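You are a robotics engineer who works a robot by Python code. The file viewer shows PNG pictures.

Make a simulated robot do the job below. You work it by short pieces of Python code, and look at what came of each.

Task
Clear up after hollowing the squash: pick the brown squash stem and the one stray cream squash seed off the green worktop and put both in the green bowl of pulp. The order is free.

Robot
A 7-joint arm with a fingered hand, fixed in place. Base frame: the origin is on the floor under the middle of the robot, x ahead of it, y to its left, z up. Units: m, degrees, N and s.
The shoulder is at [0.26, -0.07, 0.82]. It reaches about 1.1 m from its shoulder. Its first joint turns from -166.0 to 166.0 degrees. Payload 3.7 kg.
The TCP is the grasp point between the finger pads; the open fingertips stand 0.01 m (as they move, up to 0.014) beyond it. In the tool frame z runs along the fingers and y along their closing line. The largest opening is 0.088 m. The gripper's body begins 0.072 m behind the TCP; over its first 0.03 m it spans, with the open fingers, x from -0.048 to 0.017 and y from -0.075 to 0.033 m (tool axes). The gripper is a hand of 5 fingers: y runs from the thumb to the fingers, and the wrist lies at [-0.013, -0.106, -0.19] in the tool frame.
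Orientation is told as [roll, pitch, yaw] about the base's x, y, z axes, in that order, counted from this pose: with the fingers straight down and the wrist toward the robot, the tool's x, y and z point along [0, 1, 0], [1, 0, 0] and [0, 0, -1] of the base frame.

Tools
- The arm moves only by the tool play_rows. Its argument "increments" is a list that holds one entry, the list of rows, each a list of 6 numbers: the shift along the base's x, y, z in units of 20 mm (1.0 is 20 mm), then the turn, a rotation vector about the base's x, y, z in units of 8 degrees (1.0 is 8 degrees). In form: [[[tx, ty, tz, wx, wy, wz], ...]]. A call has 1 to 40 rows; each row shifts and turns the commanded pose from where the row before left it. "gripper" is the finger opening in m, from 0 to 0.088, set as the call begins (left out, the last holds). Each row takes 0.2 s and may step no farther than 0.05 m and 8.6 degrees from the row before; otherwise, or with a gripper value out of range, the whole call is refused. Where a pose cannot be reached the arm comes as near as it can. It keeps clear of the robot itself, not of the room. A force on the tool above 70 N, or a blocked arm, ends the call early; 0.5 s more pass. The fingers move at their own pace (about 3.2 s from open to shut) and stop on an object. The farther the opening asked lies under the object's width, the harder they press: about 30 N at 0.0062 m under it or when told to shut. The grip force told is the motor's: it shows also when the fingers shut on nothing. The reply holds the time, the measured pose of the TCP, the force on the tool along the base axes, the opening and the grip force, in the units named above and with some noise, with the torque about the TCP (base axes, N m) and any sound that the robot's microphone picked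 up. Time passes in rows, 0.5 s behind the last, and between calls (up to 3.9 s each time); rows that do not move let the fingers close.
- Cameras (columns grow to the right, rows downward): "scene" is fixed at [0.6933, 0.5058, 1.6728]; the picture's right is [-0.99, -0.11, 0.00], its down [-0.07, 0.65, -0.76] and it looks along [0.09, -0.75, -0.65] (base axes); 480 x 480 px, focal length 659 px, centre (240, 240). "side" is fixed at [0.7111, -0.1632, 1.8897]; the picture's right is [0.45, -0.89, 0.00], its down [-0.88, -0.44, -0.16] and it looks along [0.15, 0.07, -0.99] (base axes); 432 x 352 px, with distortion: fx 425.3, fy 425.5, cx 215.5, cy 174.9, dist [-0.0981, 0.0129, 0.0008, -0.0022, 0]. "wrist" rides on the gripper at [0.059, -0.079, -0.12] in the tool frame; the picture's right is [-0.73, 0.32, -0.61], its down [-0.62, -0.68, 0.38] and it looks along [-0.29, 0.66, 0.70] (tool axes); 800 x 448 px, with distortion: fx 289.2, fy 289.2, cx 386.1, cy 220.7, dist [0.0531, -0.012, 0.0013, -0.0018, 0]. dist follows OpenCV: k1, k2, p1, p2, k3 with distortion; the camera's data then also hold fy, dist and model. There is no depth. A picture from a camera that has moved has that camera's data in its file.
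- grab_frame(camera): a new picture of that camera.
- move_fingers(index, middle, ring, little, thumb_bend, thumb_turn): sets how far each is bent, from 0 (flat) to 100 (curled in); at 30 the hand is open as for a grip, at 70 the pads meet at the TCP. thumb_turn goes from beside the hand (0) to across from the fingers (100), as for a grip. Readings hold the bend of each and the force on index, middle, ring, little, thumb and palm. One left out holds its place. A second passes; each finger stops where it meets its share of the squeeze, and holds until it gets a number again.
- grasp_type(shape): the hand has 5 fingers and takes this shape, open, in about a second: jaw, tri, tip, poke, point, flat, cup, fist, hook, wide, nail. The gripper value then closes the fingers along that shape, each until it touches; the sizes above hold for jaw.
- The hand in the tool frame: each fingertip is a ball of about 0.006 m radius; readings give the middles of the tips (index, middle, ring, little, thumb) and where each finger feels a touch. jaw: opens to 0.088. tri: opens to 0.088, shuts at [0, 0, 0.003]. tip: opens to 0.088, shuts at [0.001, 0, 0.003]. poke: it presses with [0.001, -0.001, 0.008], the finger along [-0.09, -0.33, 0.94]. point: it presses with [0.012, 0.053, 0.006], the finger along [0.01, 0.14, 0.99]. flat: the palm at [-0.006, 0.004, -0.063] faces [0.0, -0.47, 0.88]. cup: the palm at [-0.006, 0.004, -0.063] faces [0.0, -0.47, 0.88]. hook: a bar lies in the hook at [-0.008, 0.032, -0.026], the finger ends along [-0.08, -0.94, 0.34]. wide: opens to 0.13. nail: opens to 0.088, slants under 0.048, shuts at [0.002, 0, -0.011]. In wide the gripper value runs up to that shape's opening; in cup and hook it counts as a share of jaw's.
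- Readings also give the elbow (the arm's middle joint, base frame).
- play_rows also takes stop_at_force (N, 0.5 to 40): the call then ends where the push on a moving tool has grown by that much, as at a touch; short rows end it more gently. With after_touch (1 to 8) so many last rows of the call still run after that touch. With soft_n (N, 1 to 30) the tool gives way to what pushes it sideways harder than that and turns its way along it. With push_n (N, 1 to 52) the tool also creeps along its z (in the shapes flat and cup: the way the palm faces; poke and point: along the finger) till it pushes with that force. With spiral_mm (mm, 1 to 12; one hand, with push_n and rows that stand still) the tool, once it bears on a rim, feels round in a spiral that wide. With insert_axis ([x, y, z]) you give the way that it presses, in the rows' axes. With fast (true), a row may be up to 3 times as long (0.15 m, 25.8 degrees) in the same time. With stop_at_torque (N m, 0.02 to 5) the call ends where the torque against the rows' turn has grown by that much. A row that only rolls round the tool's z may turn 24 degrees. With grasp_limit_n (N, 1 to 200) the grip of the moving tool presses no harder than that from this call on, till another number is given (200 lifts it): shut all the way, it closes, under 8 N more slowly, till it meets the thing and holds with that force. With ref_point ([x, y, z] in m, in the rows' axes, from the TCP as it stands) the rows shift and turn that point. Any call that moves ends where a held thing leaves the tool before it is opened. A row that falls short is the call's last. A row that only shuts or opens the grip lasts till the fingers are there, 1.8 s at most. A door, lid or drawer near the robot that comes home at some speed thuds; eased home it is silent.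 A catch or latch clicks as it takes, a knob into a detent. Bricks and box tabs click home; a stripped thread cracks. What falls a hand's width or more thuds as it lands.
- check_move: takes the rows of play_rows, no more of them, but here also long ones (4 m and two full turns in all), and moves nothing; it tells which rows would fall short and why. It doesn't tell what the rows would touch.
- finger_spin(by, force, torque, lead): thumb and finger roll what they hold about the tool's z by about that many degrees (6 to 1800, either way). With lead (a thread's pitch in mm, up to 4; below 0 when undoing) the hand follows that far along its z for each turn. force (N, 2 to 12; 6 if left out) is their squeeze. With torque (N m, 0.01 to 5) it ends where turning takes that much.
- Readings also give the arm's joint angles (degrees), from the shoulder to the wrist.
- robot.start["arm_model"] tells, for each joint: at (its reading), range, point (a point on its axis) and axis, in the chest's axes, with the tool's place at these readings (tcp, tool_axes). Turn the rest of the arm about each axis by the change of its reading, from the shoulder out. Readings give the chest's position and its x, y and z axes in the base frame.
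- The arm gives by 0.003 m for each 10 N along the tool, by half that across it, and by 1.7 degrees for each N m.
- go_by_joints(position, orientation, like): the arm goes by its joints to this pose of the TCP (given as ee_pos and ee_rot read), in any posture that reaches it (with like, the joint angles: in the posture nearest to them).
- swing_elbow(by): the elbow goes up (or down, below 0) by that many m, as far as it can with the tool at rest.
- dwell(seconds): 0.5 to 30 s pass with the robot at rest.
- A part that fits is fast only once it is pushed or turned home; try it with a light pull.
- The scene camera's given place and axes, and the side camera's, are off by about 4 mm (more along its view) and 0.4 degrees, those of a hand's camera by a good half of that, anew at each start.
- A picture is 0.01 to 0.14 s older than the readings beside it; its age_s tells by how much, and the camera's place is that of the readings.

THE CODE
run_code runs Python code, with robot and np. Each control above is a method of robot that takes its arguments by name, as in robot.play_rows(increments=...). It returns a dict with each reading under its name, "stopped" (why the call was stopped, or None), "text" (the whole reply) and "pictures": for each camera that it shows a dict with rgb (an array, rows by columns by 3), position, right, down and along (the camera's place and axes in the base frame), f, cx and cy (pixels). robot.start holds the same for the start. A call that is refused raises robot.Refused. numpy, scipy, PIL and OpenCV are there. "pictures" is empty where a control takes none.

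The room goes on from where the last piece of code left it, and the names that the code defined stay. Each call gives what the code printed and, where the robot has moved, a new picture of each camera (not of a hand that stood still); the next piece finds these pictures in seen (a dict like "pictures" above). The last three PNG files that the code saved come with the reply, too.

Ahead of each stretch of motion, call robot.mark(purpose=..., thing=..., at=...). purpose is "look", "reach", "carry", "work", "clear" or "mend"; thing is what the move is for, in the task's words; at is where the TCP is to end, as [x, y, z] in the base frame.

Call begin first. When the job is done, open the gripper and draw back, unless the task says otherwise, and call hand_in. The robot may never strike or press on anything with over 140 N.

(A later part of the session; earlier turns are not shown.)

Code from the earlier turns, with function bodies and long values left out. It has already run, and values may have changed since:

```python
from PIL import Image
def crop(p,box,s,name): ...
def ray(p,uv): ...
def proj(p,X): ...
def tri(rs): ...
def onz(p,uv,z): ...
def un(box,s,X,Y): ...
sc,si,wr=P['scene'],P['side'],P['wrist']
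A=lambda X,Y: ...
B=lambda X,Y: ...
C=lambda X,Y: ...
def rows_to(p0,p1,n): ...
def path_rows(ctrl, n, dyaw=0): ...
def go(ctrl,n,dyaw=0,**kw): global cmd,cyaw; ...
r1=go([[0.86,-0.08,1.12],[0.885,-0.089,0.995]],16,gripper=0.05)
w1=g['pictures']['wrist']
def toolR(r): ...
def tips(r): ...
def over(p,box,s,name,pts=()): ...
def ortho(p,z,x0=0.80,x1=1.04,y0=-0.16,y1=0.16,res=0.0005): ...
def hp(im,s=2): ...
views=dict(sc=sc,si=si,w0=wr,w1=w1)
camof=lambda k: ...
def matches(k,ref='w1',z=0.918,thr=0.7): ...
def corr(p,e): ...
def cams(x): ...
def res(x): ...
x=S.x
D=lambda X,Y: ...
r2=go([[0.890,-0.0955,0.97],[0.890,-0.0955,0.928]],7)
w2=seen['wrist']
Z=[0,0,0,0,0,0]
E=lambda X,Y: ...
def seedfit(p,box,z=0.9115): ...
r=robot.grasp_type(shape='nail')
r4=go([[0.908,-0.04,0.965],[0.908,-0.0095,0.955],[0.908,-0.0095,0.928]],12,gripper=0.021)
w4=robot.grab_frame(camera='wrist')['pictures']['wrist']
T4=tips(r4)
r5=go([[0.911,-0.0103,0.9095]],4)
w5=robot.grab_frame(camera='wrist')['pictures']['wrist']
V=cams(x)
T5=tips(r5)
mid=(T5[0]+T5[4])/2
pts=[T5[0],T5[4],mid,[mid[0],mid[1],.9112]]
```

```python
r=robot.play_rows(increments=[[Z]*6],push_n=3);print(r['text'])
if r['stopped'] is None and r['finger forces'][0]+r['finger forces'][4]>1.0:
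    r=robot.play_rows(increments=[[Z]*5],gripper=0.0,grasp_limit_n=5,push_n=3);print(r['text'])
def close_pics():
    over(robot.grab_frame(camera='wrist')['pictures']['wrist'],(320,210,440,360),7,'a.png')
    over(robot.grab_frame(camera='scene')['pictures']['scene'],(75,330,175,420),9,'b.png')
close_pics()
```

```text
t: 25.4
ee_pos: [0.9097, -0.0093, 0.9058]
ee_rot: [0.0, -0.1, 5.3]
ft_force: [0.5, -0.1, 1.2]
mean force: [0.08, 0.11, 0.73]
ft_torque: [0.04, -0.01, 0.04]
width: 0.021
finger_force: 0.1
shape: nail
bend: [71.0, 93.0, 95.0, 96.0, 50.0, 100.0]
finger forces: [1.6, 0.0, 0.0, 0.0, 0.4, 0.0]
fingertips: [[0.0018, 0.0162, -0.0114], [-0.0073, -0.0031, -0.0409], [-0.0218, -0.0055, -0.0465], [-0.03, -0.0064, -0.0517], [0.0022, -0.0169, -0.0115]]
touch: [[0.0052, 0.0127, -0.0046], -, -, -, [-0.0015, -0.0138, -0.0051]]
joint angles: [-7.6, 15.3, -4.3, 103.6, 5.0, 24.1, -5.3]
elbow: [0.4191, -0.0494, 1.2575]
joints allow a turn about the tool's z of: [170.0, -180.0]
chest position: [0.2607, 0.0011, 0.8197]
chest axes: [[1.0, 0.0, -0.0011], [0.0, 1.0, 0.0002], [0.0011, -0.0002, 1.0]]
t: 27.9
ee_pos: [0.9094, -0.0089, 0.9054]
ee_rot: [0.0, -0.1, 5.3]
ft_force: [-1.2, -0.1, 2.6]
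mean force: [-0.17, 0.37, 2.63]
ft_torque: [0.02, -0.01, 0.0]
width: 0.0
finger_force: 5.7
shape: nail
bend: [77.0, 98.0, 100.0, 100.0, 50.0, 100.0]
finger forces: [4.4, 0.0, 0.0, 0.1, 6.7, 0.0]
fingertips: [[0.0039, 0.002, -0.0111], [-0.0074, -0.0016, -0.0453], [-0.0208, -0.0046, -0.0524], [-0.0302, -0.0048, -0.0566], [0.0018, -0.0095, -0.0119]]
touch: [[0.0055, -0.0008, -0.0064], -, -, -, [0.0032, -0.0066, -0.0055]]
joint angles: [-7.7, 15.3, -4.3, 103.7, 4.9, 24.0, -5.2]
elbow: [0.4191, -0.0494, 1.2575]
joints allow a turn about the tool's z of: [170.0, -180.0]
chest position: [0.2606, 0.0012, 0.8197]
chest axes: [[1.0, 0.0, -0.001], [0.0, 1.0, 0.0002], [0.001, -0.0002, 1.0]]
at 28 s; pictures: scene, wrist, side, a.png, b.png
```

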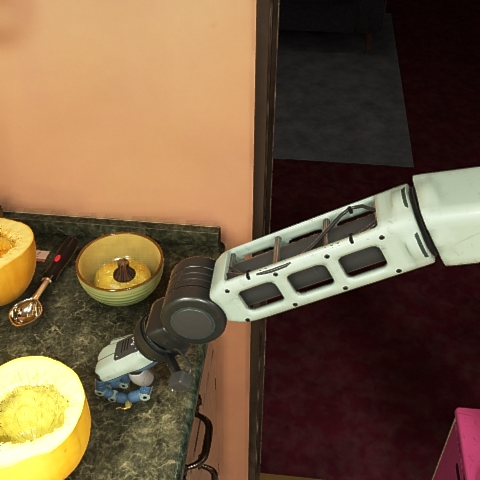

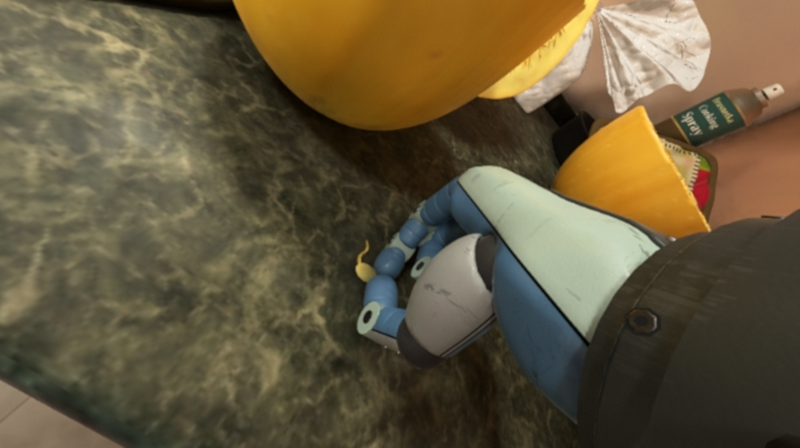

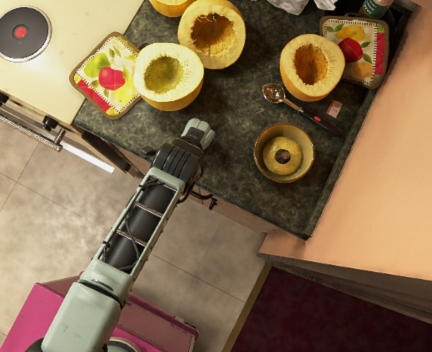

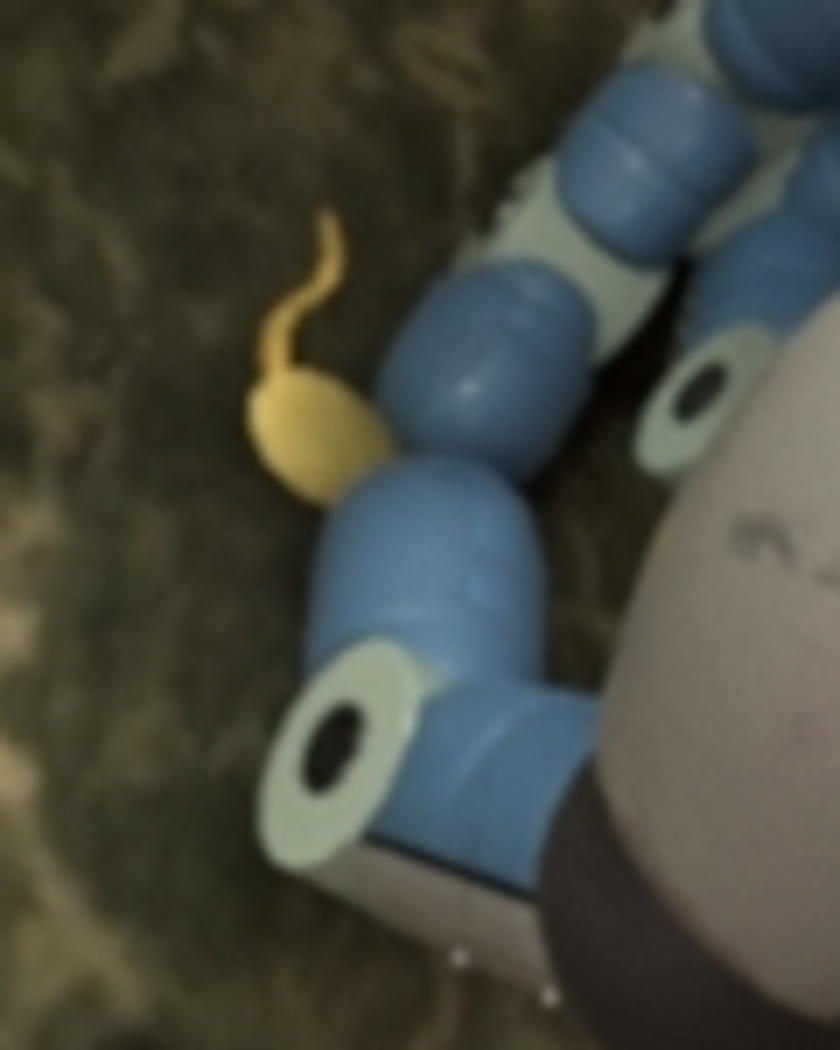

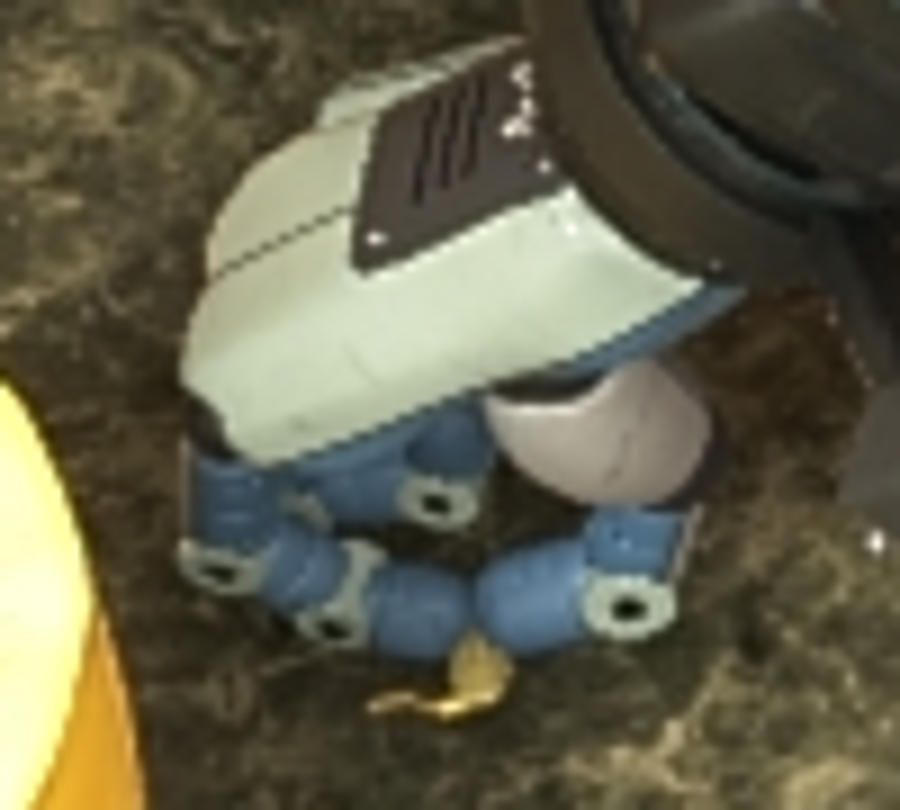

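```python
r6=r
robot.mark(purpose='carry',thing='cream squash seed',at=[0.958,-0.19,0.965])
r=robot.play_rows(increments=[[[0,0,0.4,0,0,0]]*2]);print(r['text'])
close_pics()
```

```text
t: 28.8
ee_pos: [0.9093, -0.0093, 0.9191]
ee_rot: [0.0, 0.0, 5.3]
ft_force: [0.3, -0.3, 0.0]
ft_torque: [-0.04, -0.02, 0.01]
width: 0.0
finger_force: 3.2
shape: nail
bend: [77.0, 98.0, 99.0, 100.0, 50.0, 100.0]
finger forces: [2.9, 0.0, 0.0, 0.0, 8.4, 0.0]
fingertips: [[0.0042, 0.0007, -0.0104], [-0.007, -0.0034, -0.0457], [-0.0208, -0.0046, -0.0524], [-0.0317, -0.0064, -0.0573], [0.0022, -0.0092, -0.0117]]
touch: [[0.0033, -0.0022, -0.0081], -, -, -, [0.0039, -0.0063, -0.0053]]
joint angles: [-7.8, 14.6, -4.5, 102.5, 4.7, 25.9, -5.0]
elbow: [0.4158, -0.0503, 1.2606]
joints allow a turn about the tool's z of: [160.0, -160.0]
chest position: [0.2607, 0.0011, 0.8197]
chest axes: [[1.0, 0.0, -0.0011], [0.0, 1.0, 0.0002], [0.0011, -0.0002, 1.0]]
at 29 s; pictures: scene, wrist, side, a.png, b.png
```

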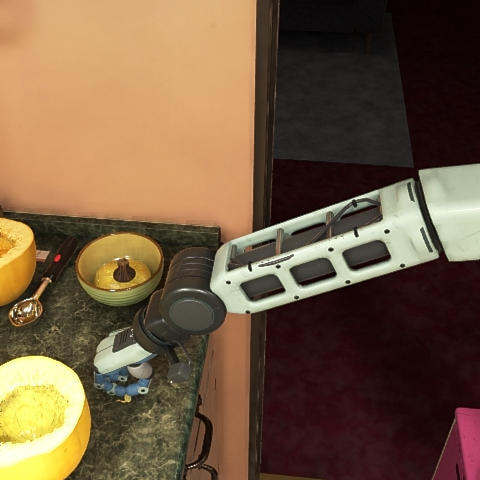

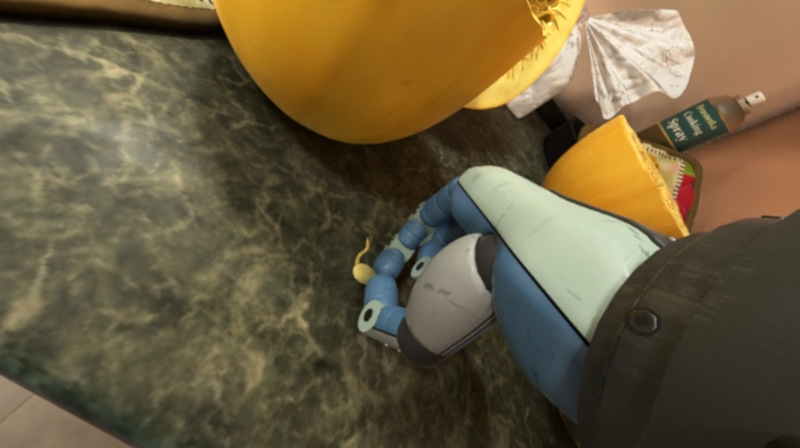

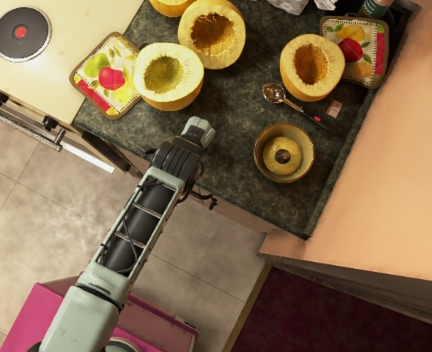

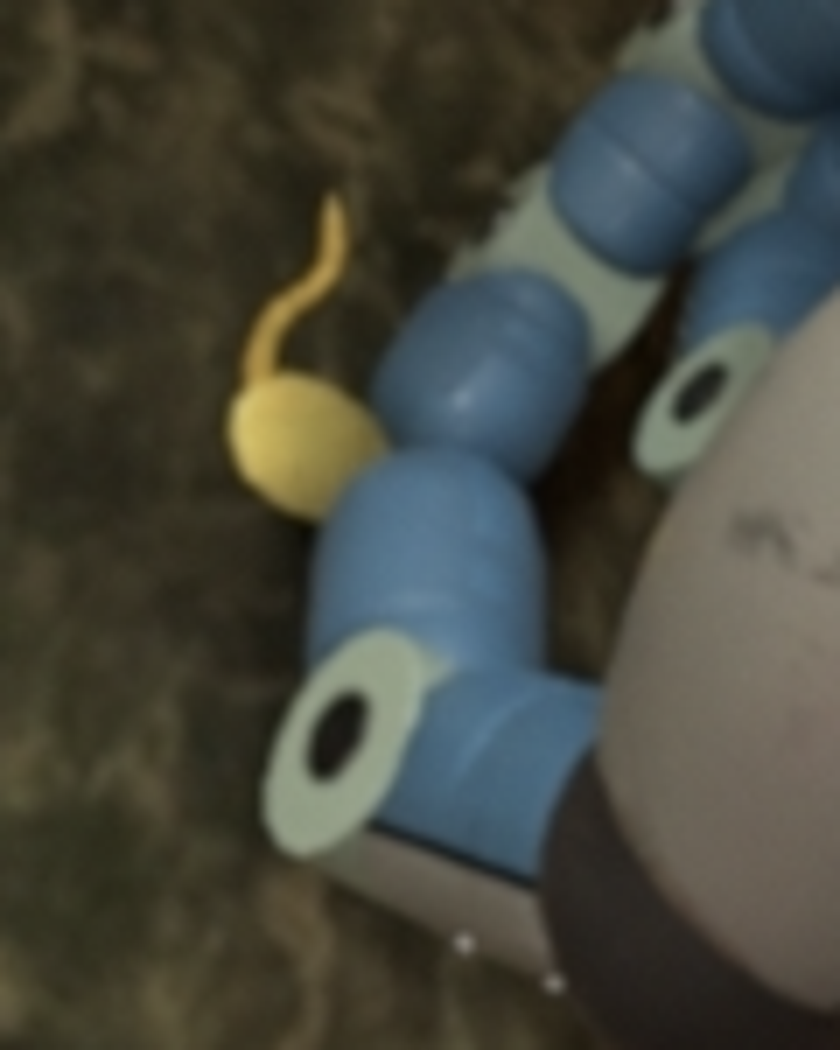

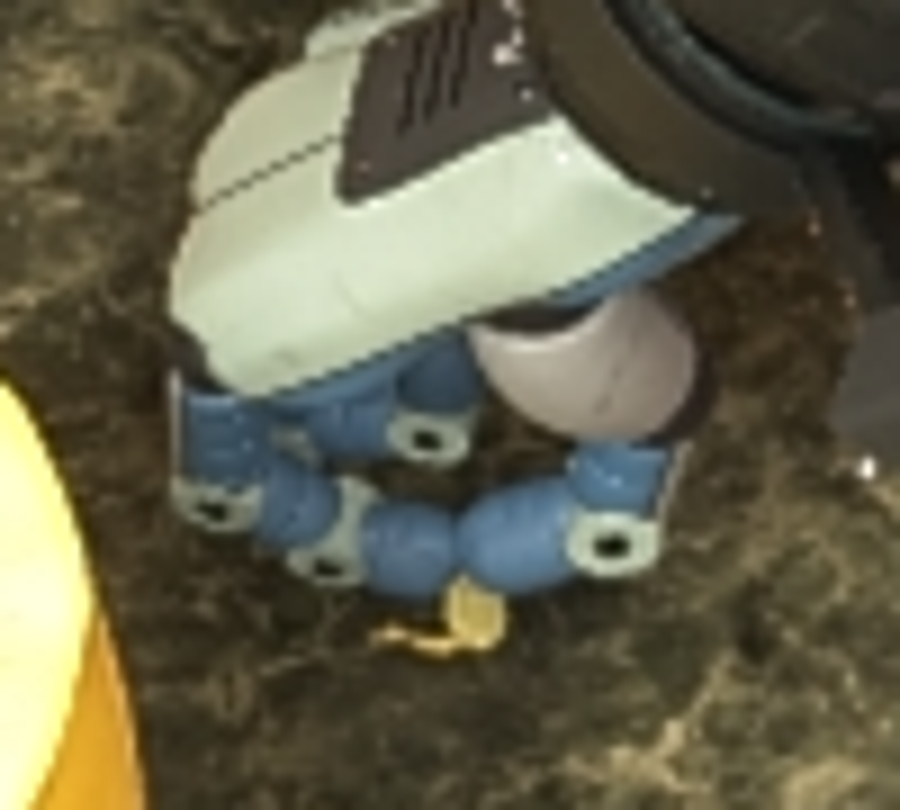

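```python
cmd=np.array([0.911,-0.0103,0.920])
robot.mark(purpose='carry',thing='cream squash seed',at=[0.959,-0.196,0.954])
r=go([[0.909,-0.025,1.03],[0.960,-0.197,1.06],[0.960,-0.197,0.953]],17)
close_pics()
over(robot.grab_frame(camera='scene')['pictures']['scene'],(65,205,185,315),8,'b.png')
```

```text
t: 32.6
ee_pos: [0.9584, -0.1952, 0.9522]
ee_rot: [0.1, -0.1, 5.3]
ft_force: [0.1, 0.0, 0.1]
ft_torque: [0.03, 0.0, 0.0]
width: 0.0
finger_force: 2.9
shape: nail
bend: [77.0, 98.0, 99.0, 100.0, 50.0, 100.0]
finger forces: [2.9, 0.0, 0.1, 0.0, 8.1, 0.0]
fingertips: [[0.0042, 0.0007, -0.0104], [-0.007, -0.0034, -0.0457], [-0.02, -0.005, -0.0513], [-0.0296, -0.0056, -0.056], [0.0022, -0.0092, -0.0117]]
touch: [[0.003, -0.0027, -0.0083], -, -, -, [0.0046, -0.006, -0.0055]]
joint angles: [12.7, 21.0, -1.7, 88.2, 20.6, 37.0, -32.1]
elbow: [0.4592, -0.1142, 1.2399]
joints allow a turn about the tool's z of: [150.0, -110.0]
chest position: [0.2608, 0.0008, 0.8196]
chest axes: [[1.0, 0.0, -0.0012], [0.0, 1.0, 0.0005], [0.0012, -0.0005, 1.0]]
at 33 s; pictures: scene, wrist, side, a.png, b.png
```

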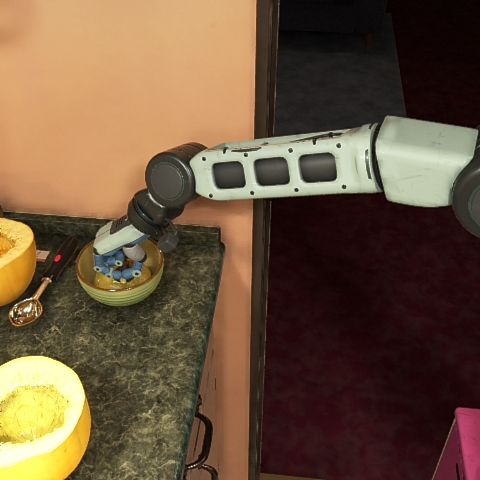

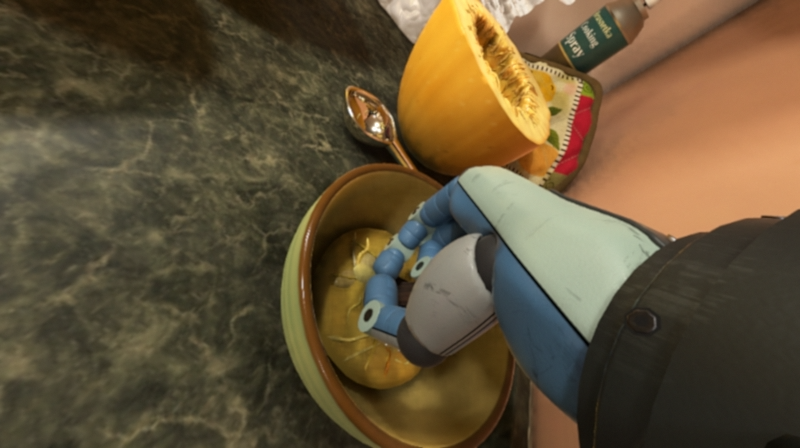

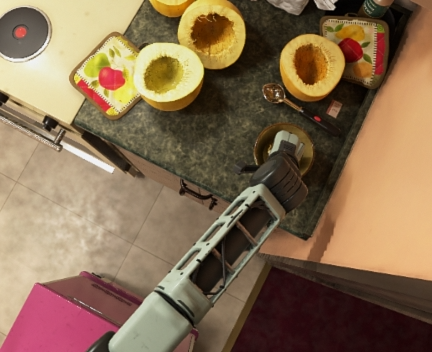

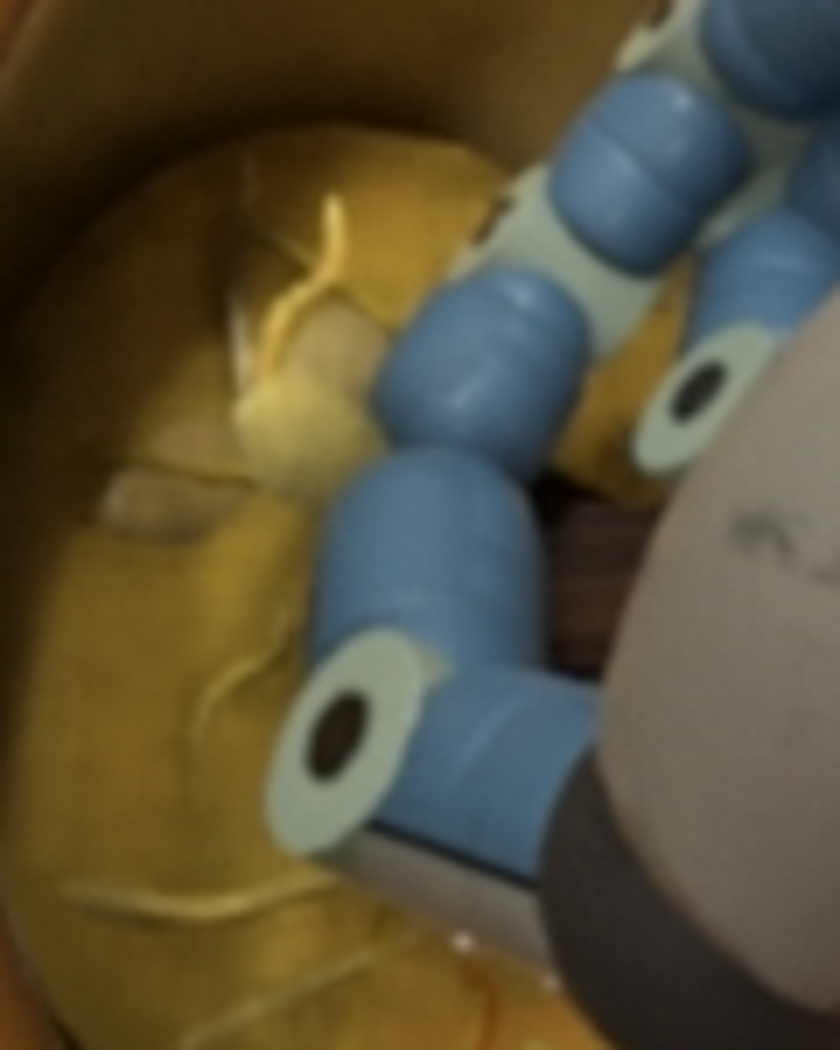

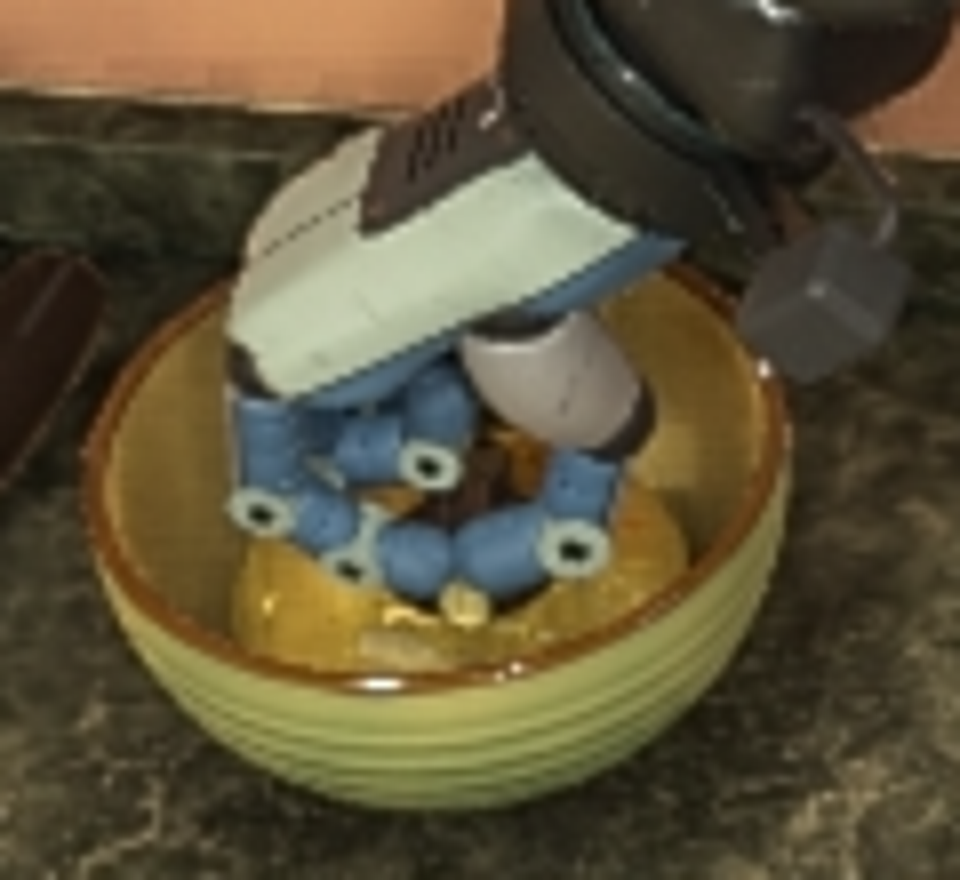

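```python
robot.mark(purpose='clear',thing='cream squash seed',at=[0.86,-0.14,1.12])
r=robot.play_rows(increments=[[Z]],gripper=0.018);print(r['text'])
close_pics()
over(robot.grab_frame(camera='scene')['pictures']['scene'],(65,205,185,315),8,'b.png')
```

```text
t: 33.6
ee_pos: [0.9584, -0.195, 0.9523]
ee_rot: [0.1, -0.1, 5.3]
ft_force: [0.7, -0.5, -0.4]
mean force: [-0.14, -0.09, 0.05]
ft_torque: [0.01, 0.01, 0.02]
width: 0.02
finger_force: 0.0
shape: nail
bend: [72.0, 93.0, 96.0, 97.0, 50.0, 100.0]
finger forces: [0.1, 0.0, 0.0, 0.0, 5.9, 0.0]
fingertips: [[0.0015, 0.0156, -0.0104], [-0.0076, -0.0029, -0.0396], [-0.0212, -0.0065, -0.0472], [-0.0302, -0.0068, -0.0515], [0.0026, -0.0182, -0.0124]]
touch: [-, -, -, -, [0.004, -0.0153, -0.0059]]
joint angles: [12.7, 21.0, -1.7, 88.2, 20.5, 37.0, -32.1]
elbow: [0.4613, -0.1174, 1.2402]
joints allow a turn about the tool's z of: [150.0, -110.0]
chest position: [0.2608, 0.0009, 0.8196]
chest axes: [[1.0, 0.0, -0.0012], [0.0, 1.0, 0.0005], [0.0012, -0.0005, 1.0]]
at 34 s; pictures: scene, wrist, side, a.png, b.png
```

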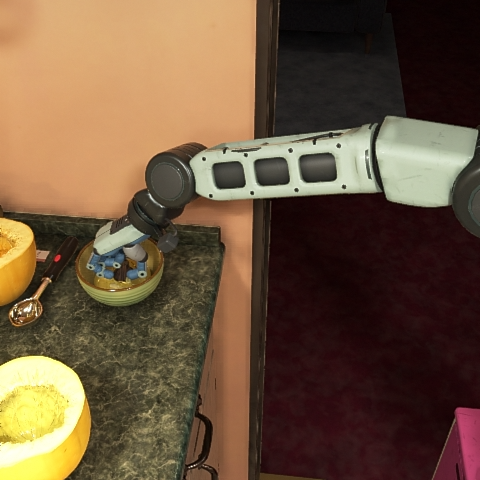

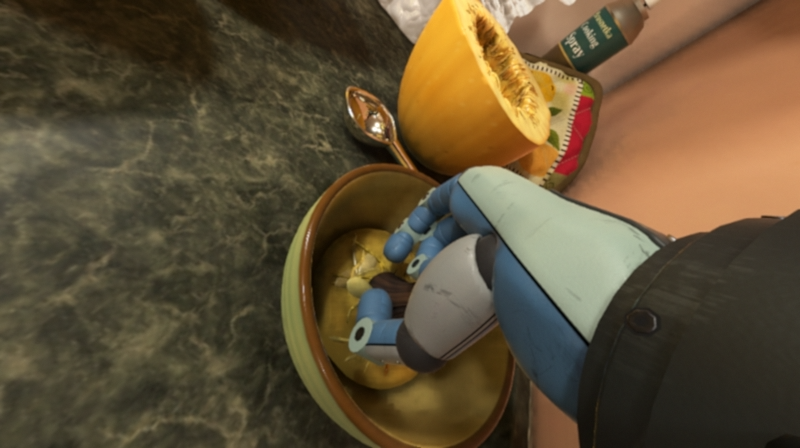

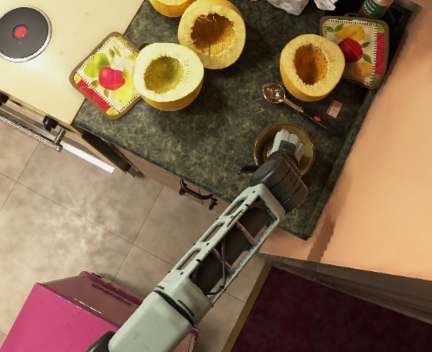

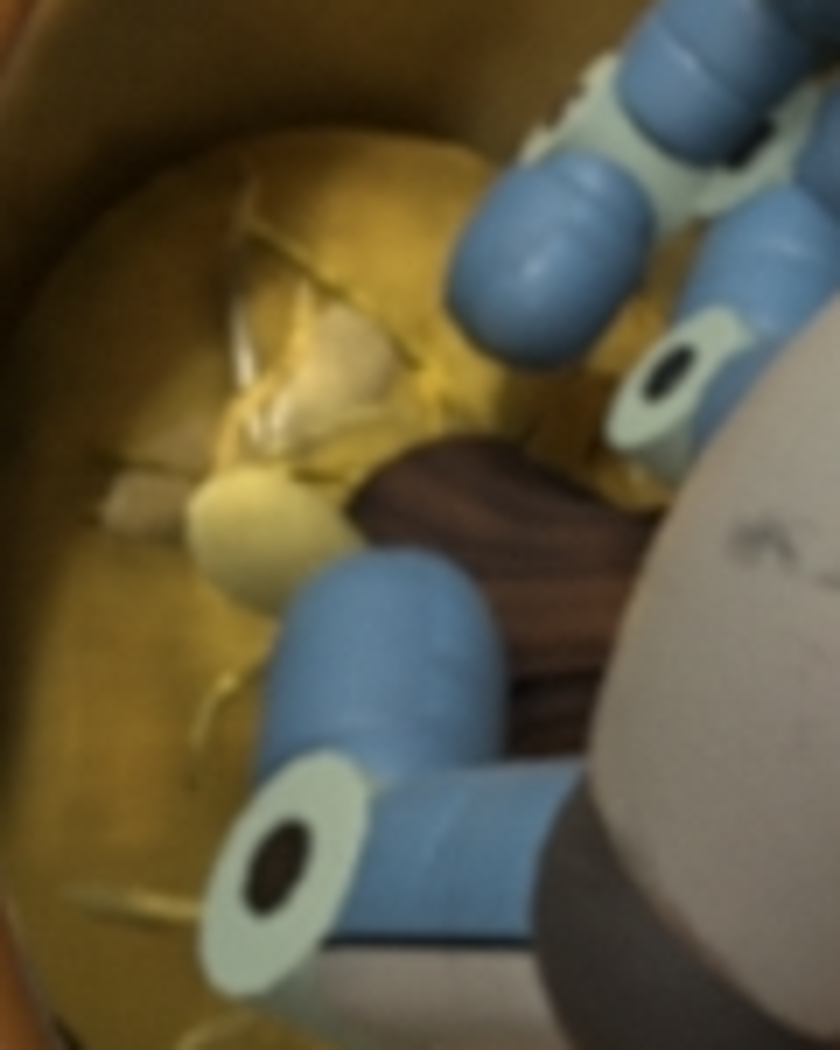

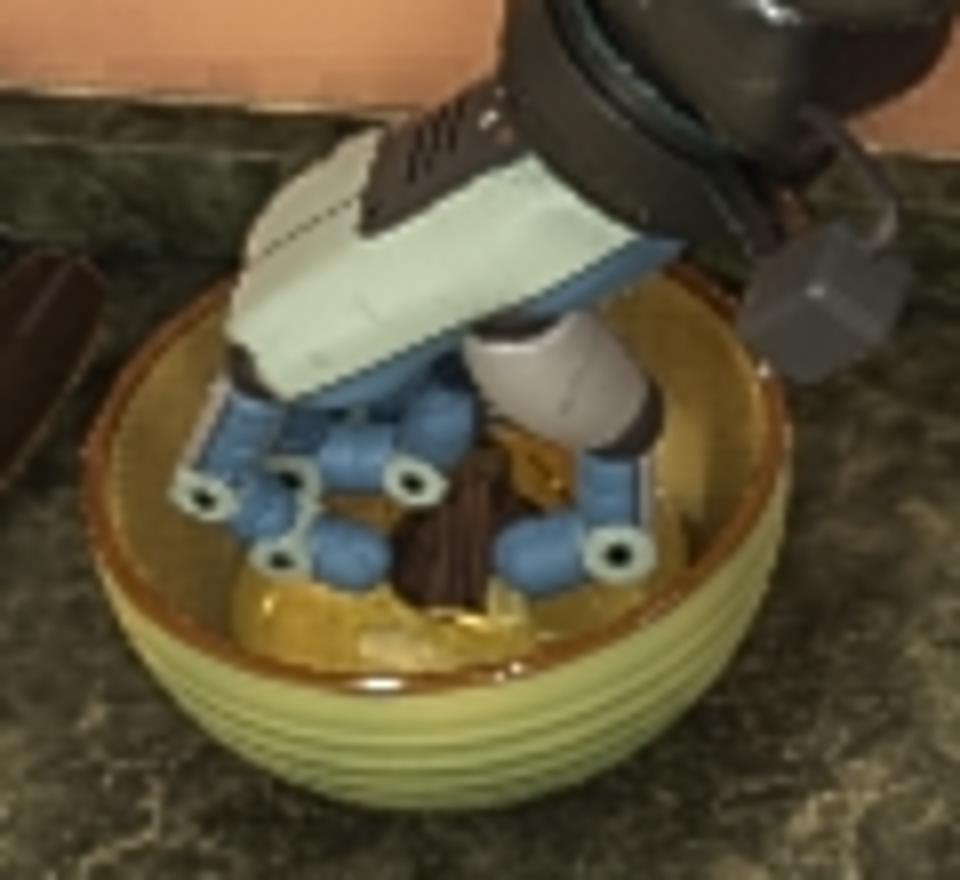

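```python
r=robot.dwell(seconds=1.0);print(r['text'])
close_pics()
over(robot.grab_frame(camera='scene')['pictures']['scene'],(65,205,185,315),8,'b.png')
```

```text
t: 34.6
ee_pos: [0.9584, -0.195, 0.9523]
ee_rot: [0.1, -0.1, 5.3]
ft_force: [0.1, 1.1, -0.2]
mean force: [-0.18, 0.06, -0.07]
ft_torque: [-0.01, -0.03, -0.01]
width: 0.0189
finger_force: 0.1
shape: nail
bend: [72.0, 93.0, 95.0, 96.0, 50.0, 100.0]
finger forces: [0.1, 0.0, 0.0, 0.0, 5.8, 0.0]
fingertips: [[0.0015, 0.0156, -0.0104], [-0.0076, -0.0029, -0.0396], [-0.0212, -0.0065, -0.0472], [-0.0302, -0.0068, -0.0515], [0.0019, -0.0166, -0.0127]]
touch: [-, -, -, -, [0.0036, -0.0129, -0.0064]]
joint angles: [12.7, 21.0, -1.7, 88.2, 20.5, 37.0, -32.1]
elbow: [0.4613, -0.1174, 1.2402]
chest position: [0.2608, 0.0009, 0.8196]
chest axes: [[1.0, 0.0, -0.0012], [0.0, 1.0, 0.0005], [0.0012, -0.0005, 1.0]]
at 35 s; pictures: scene, wrist, side, a.png, b.png
```

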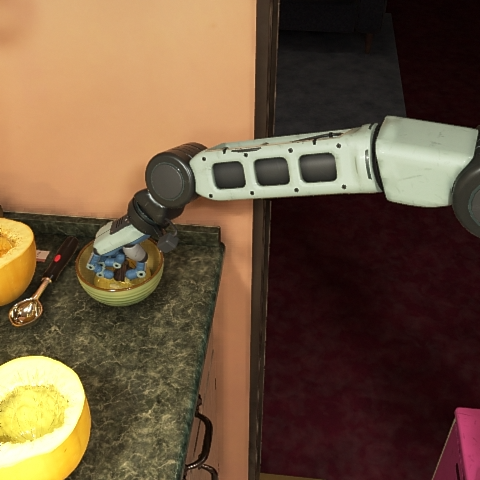

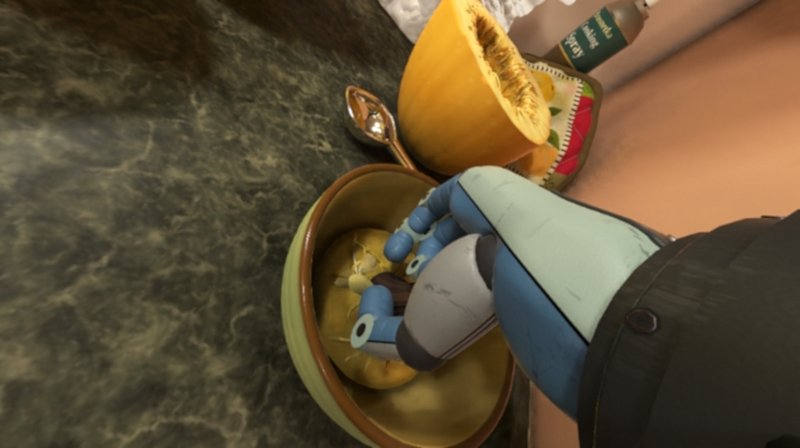

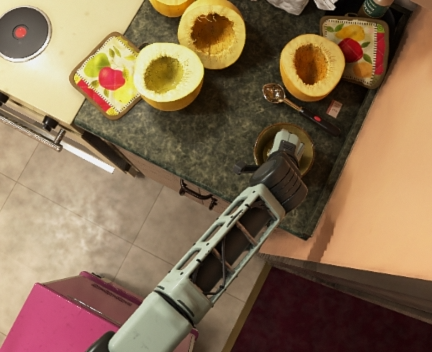

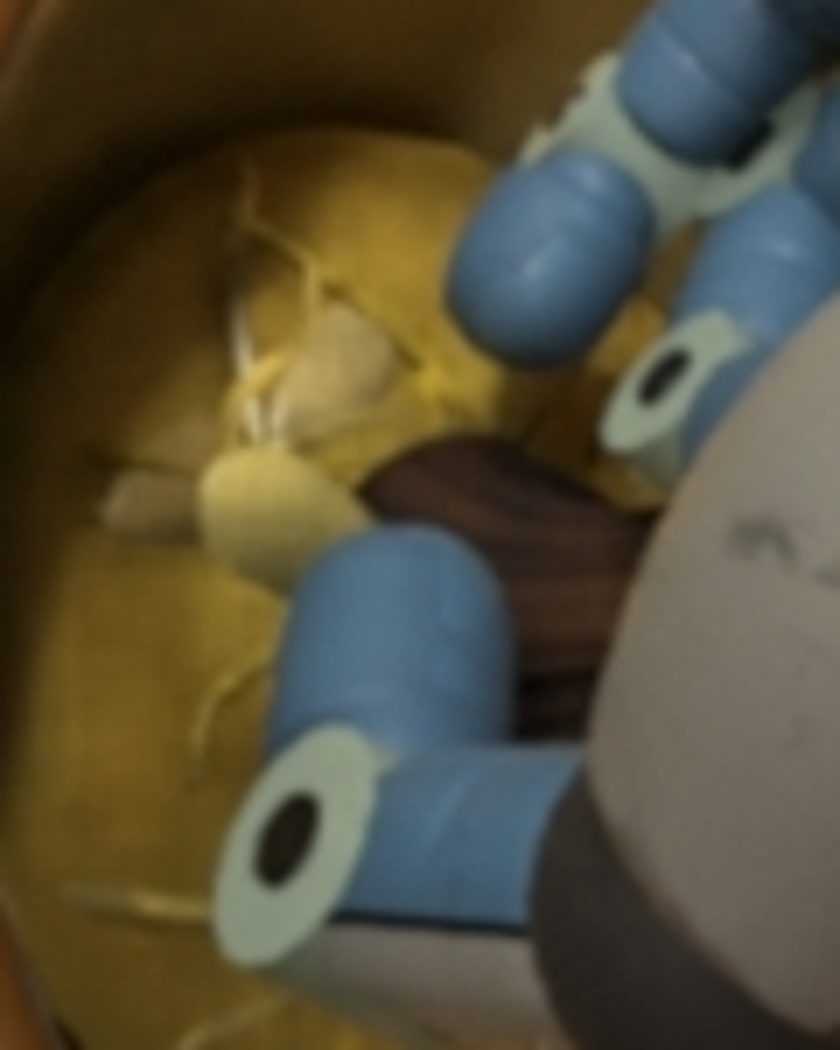

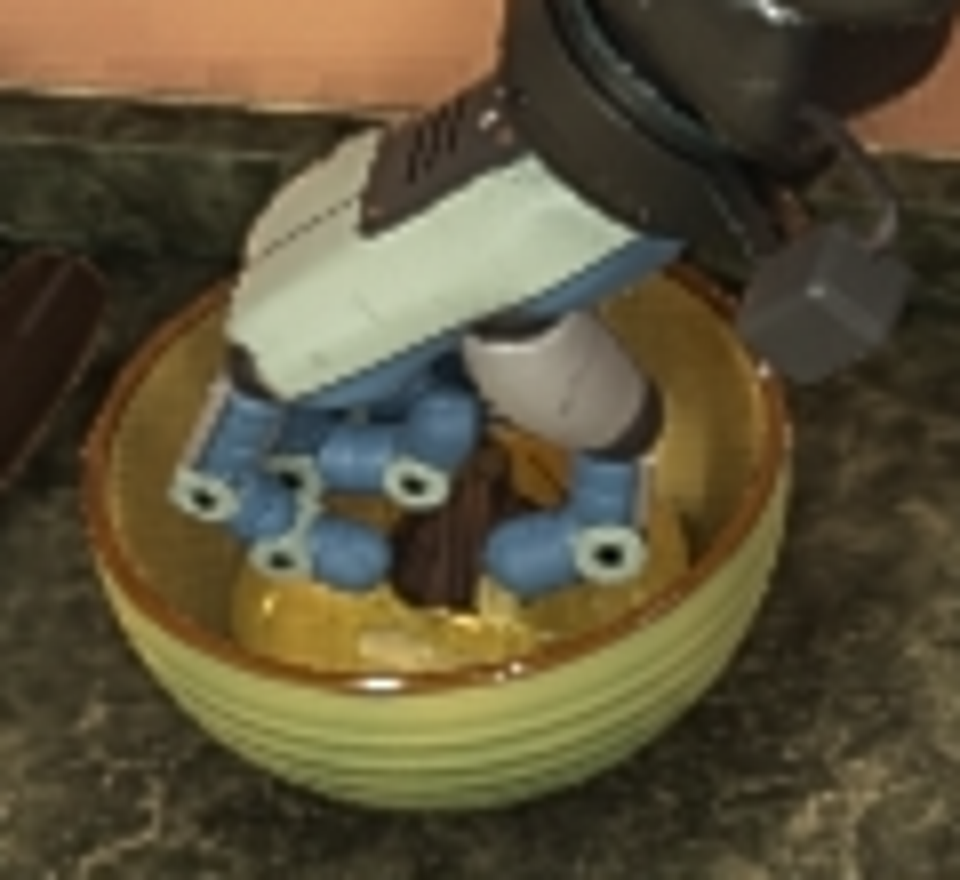

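```python
robot.mark(purpose='mend',thing='cream squash seed',at=[0.961,-0.196,0.966])
r=go([[0.962,-0.197,0.967]],5,gripper=0.054)
close_pics()
over(robot.grab_frame(camera='scene')['pictures']['scene'],(65,205,185,315),8,'b.png')
```

```text
t: 35.8
ee_pos: [0.9607, -0.1953, 0.9669]
ee_rot: [0.0, -0.1, 5.3]
ft_force: [0.5, 0.1, -0.2]
ft_torque: [0.01, -0.03, 0.0]
width: 0.0539
finger_force: 0.0
shape: nail
bend: [50.0, 93.0, 95.0, 96.0, 38.0, 100.0]
finger forces: [0.0, 0.0, 0.1, 0.1, 0.0, 0.0]
fingertips: [[-0.0004, 0.0328, -0.0066], [-0.0076, -0.0029, -0.0396], [-0.0212, -0.0065, -0.0472], [-0.0302, -0.0068, -0.0515], [0.0004, -0.0342, -0.0081]]
joint angles: [12.4, 20.9, -2.1, 86.4, 19.9, 38.8, -31.2]
elbow: [0.4596, -0.1165, 1.2391]
joints allow a turn about the tool's z of: [150.0, -110.0]
chest position: [0.2608, 0.0009, 0.8197]
chest axes: [[1.0, 0.0, -0.0012], [0.0, 1.0, 0.0005], [0.0012, -0.0005, 1.0]]
at 36 s; pictures: scene, wrist, side, a.png, b.png
```

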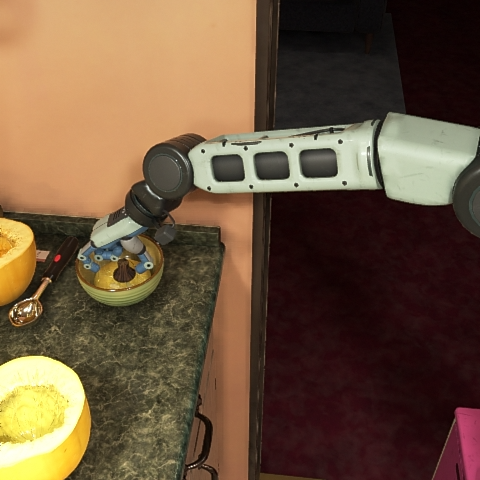

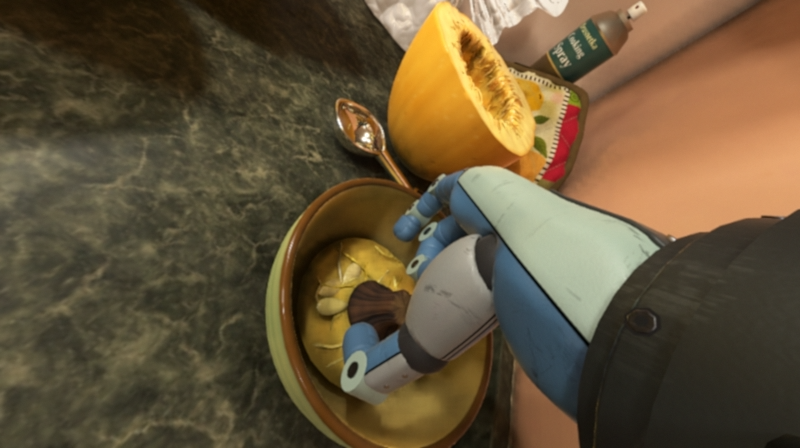

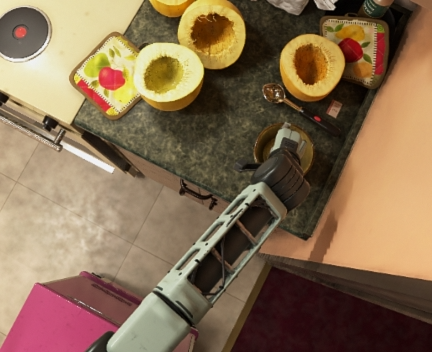

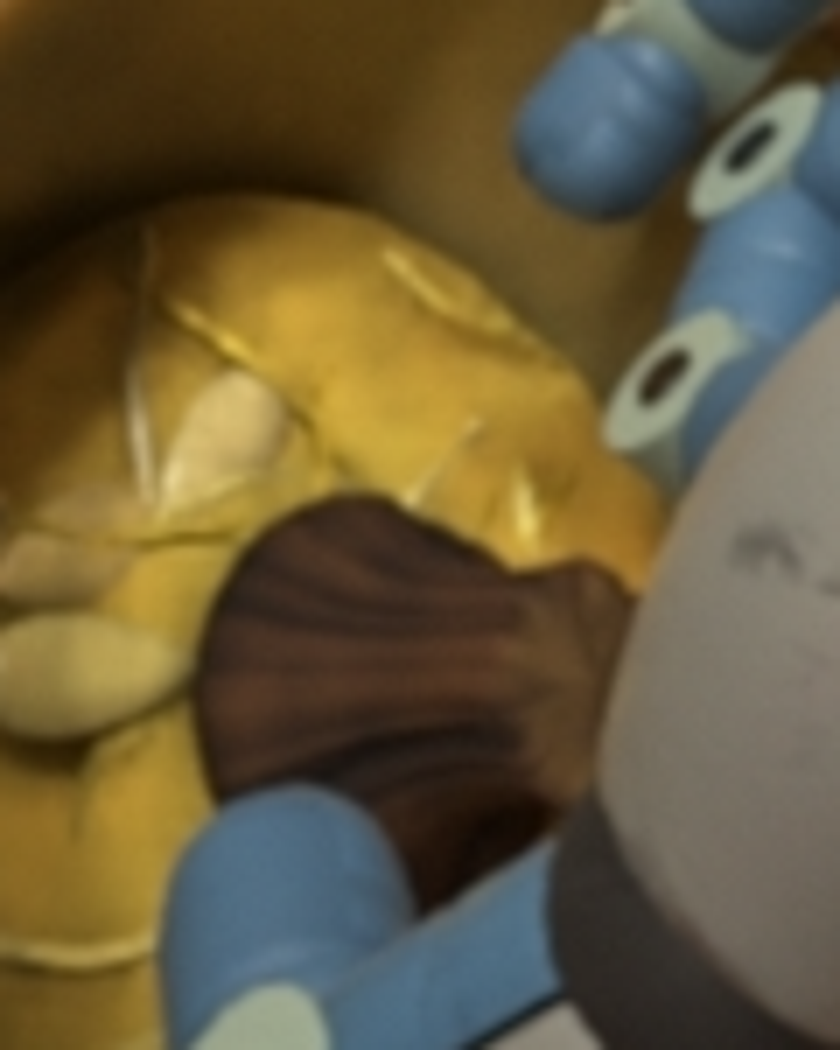

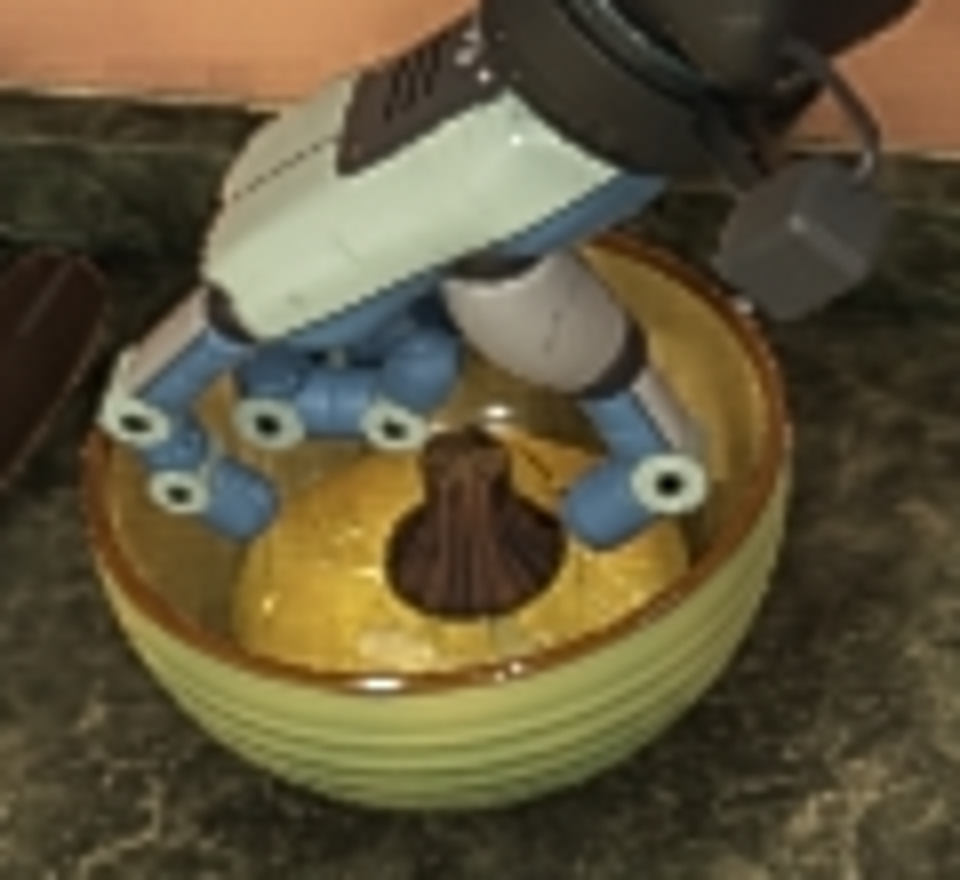

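```python
robot.mark(purpose='clear',thing='green bowl of pulp',at=[0.83,-0.15,1.13])
r=go([[0.962,-0.197,1.07],[0.93,-0.185,1.11],[0.83,-0.15,1.13]],10,gripper=0.088)
f=robot.grab_frame(camera='side')['pictures']['side']
over(f,(170,100,330,200),6,'a.png')
over(robot.grab_frame(camera='wrist')['pictures']['wrist'],(230,140,450,340),4,'b.png')
Image.fromarray(np.hstack([si['rgb'],f['rgb']])).resize((1728,704),Image.BICUBIC).save('c.png')
```

```text
t: 38.2
ee_pos: [0.828, -0.1484, 1.1303]
ee_rot: [0.0, -0.1, 5.3]
ft_force: [-0.3, -0.3, -0.7]
ft_torque: [0.01, 0.0, 0.0]
width: 0.0862
finger_force: 0.0
shape: nail
bend: [31.0, 93.0, 95.0, 96.0, 32.0, 97.0]
finger forces: [0.0, 0.0, 0.0, 0.1, 0.0, 0.0]
fingertips: [[0.0005, 0.049, 0.0019], [-0.0076, -0.0029, -0.0396], [-0.0212, -0.0065, -0.0472], [-0.0302, -0.0068, -0.0515], [0.0006, -0.0496, 0.0013]]
joint angles: [9.1, 1.9, -3.3, 89.0, 13.2, 54.0, -22.1]
elbow: [0.3156, -0.0821, 1.2876]
joints allow a turn about the tool's z of: [130.0, -100.0]
chest position: [0.2606, 0.001, 0.8197]
chest axes: [[1.0, 0.0, -0.001], [0.0, 1.0, 0.0004], [0.001, -0.0004, 1.0]]
at 38 s; pictures: scene, wrist, side, a.png, b.png, c.png
```

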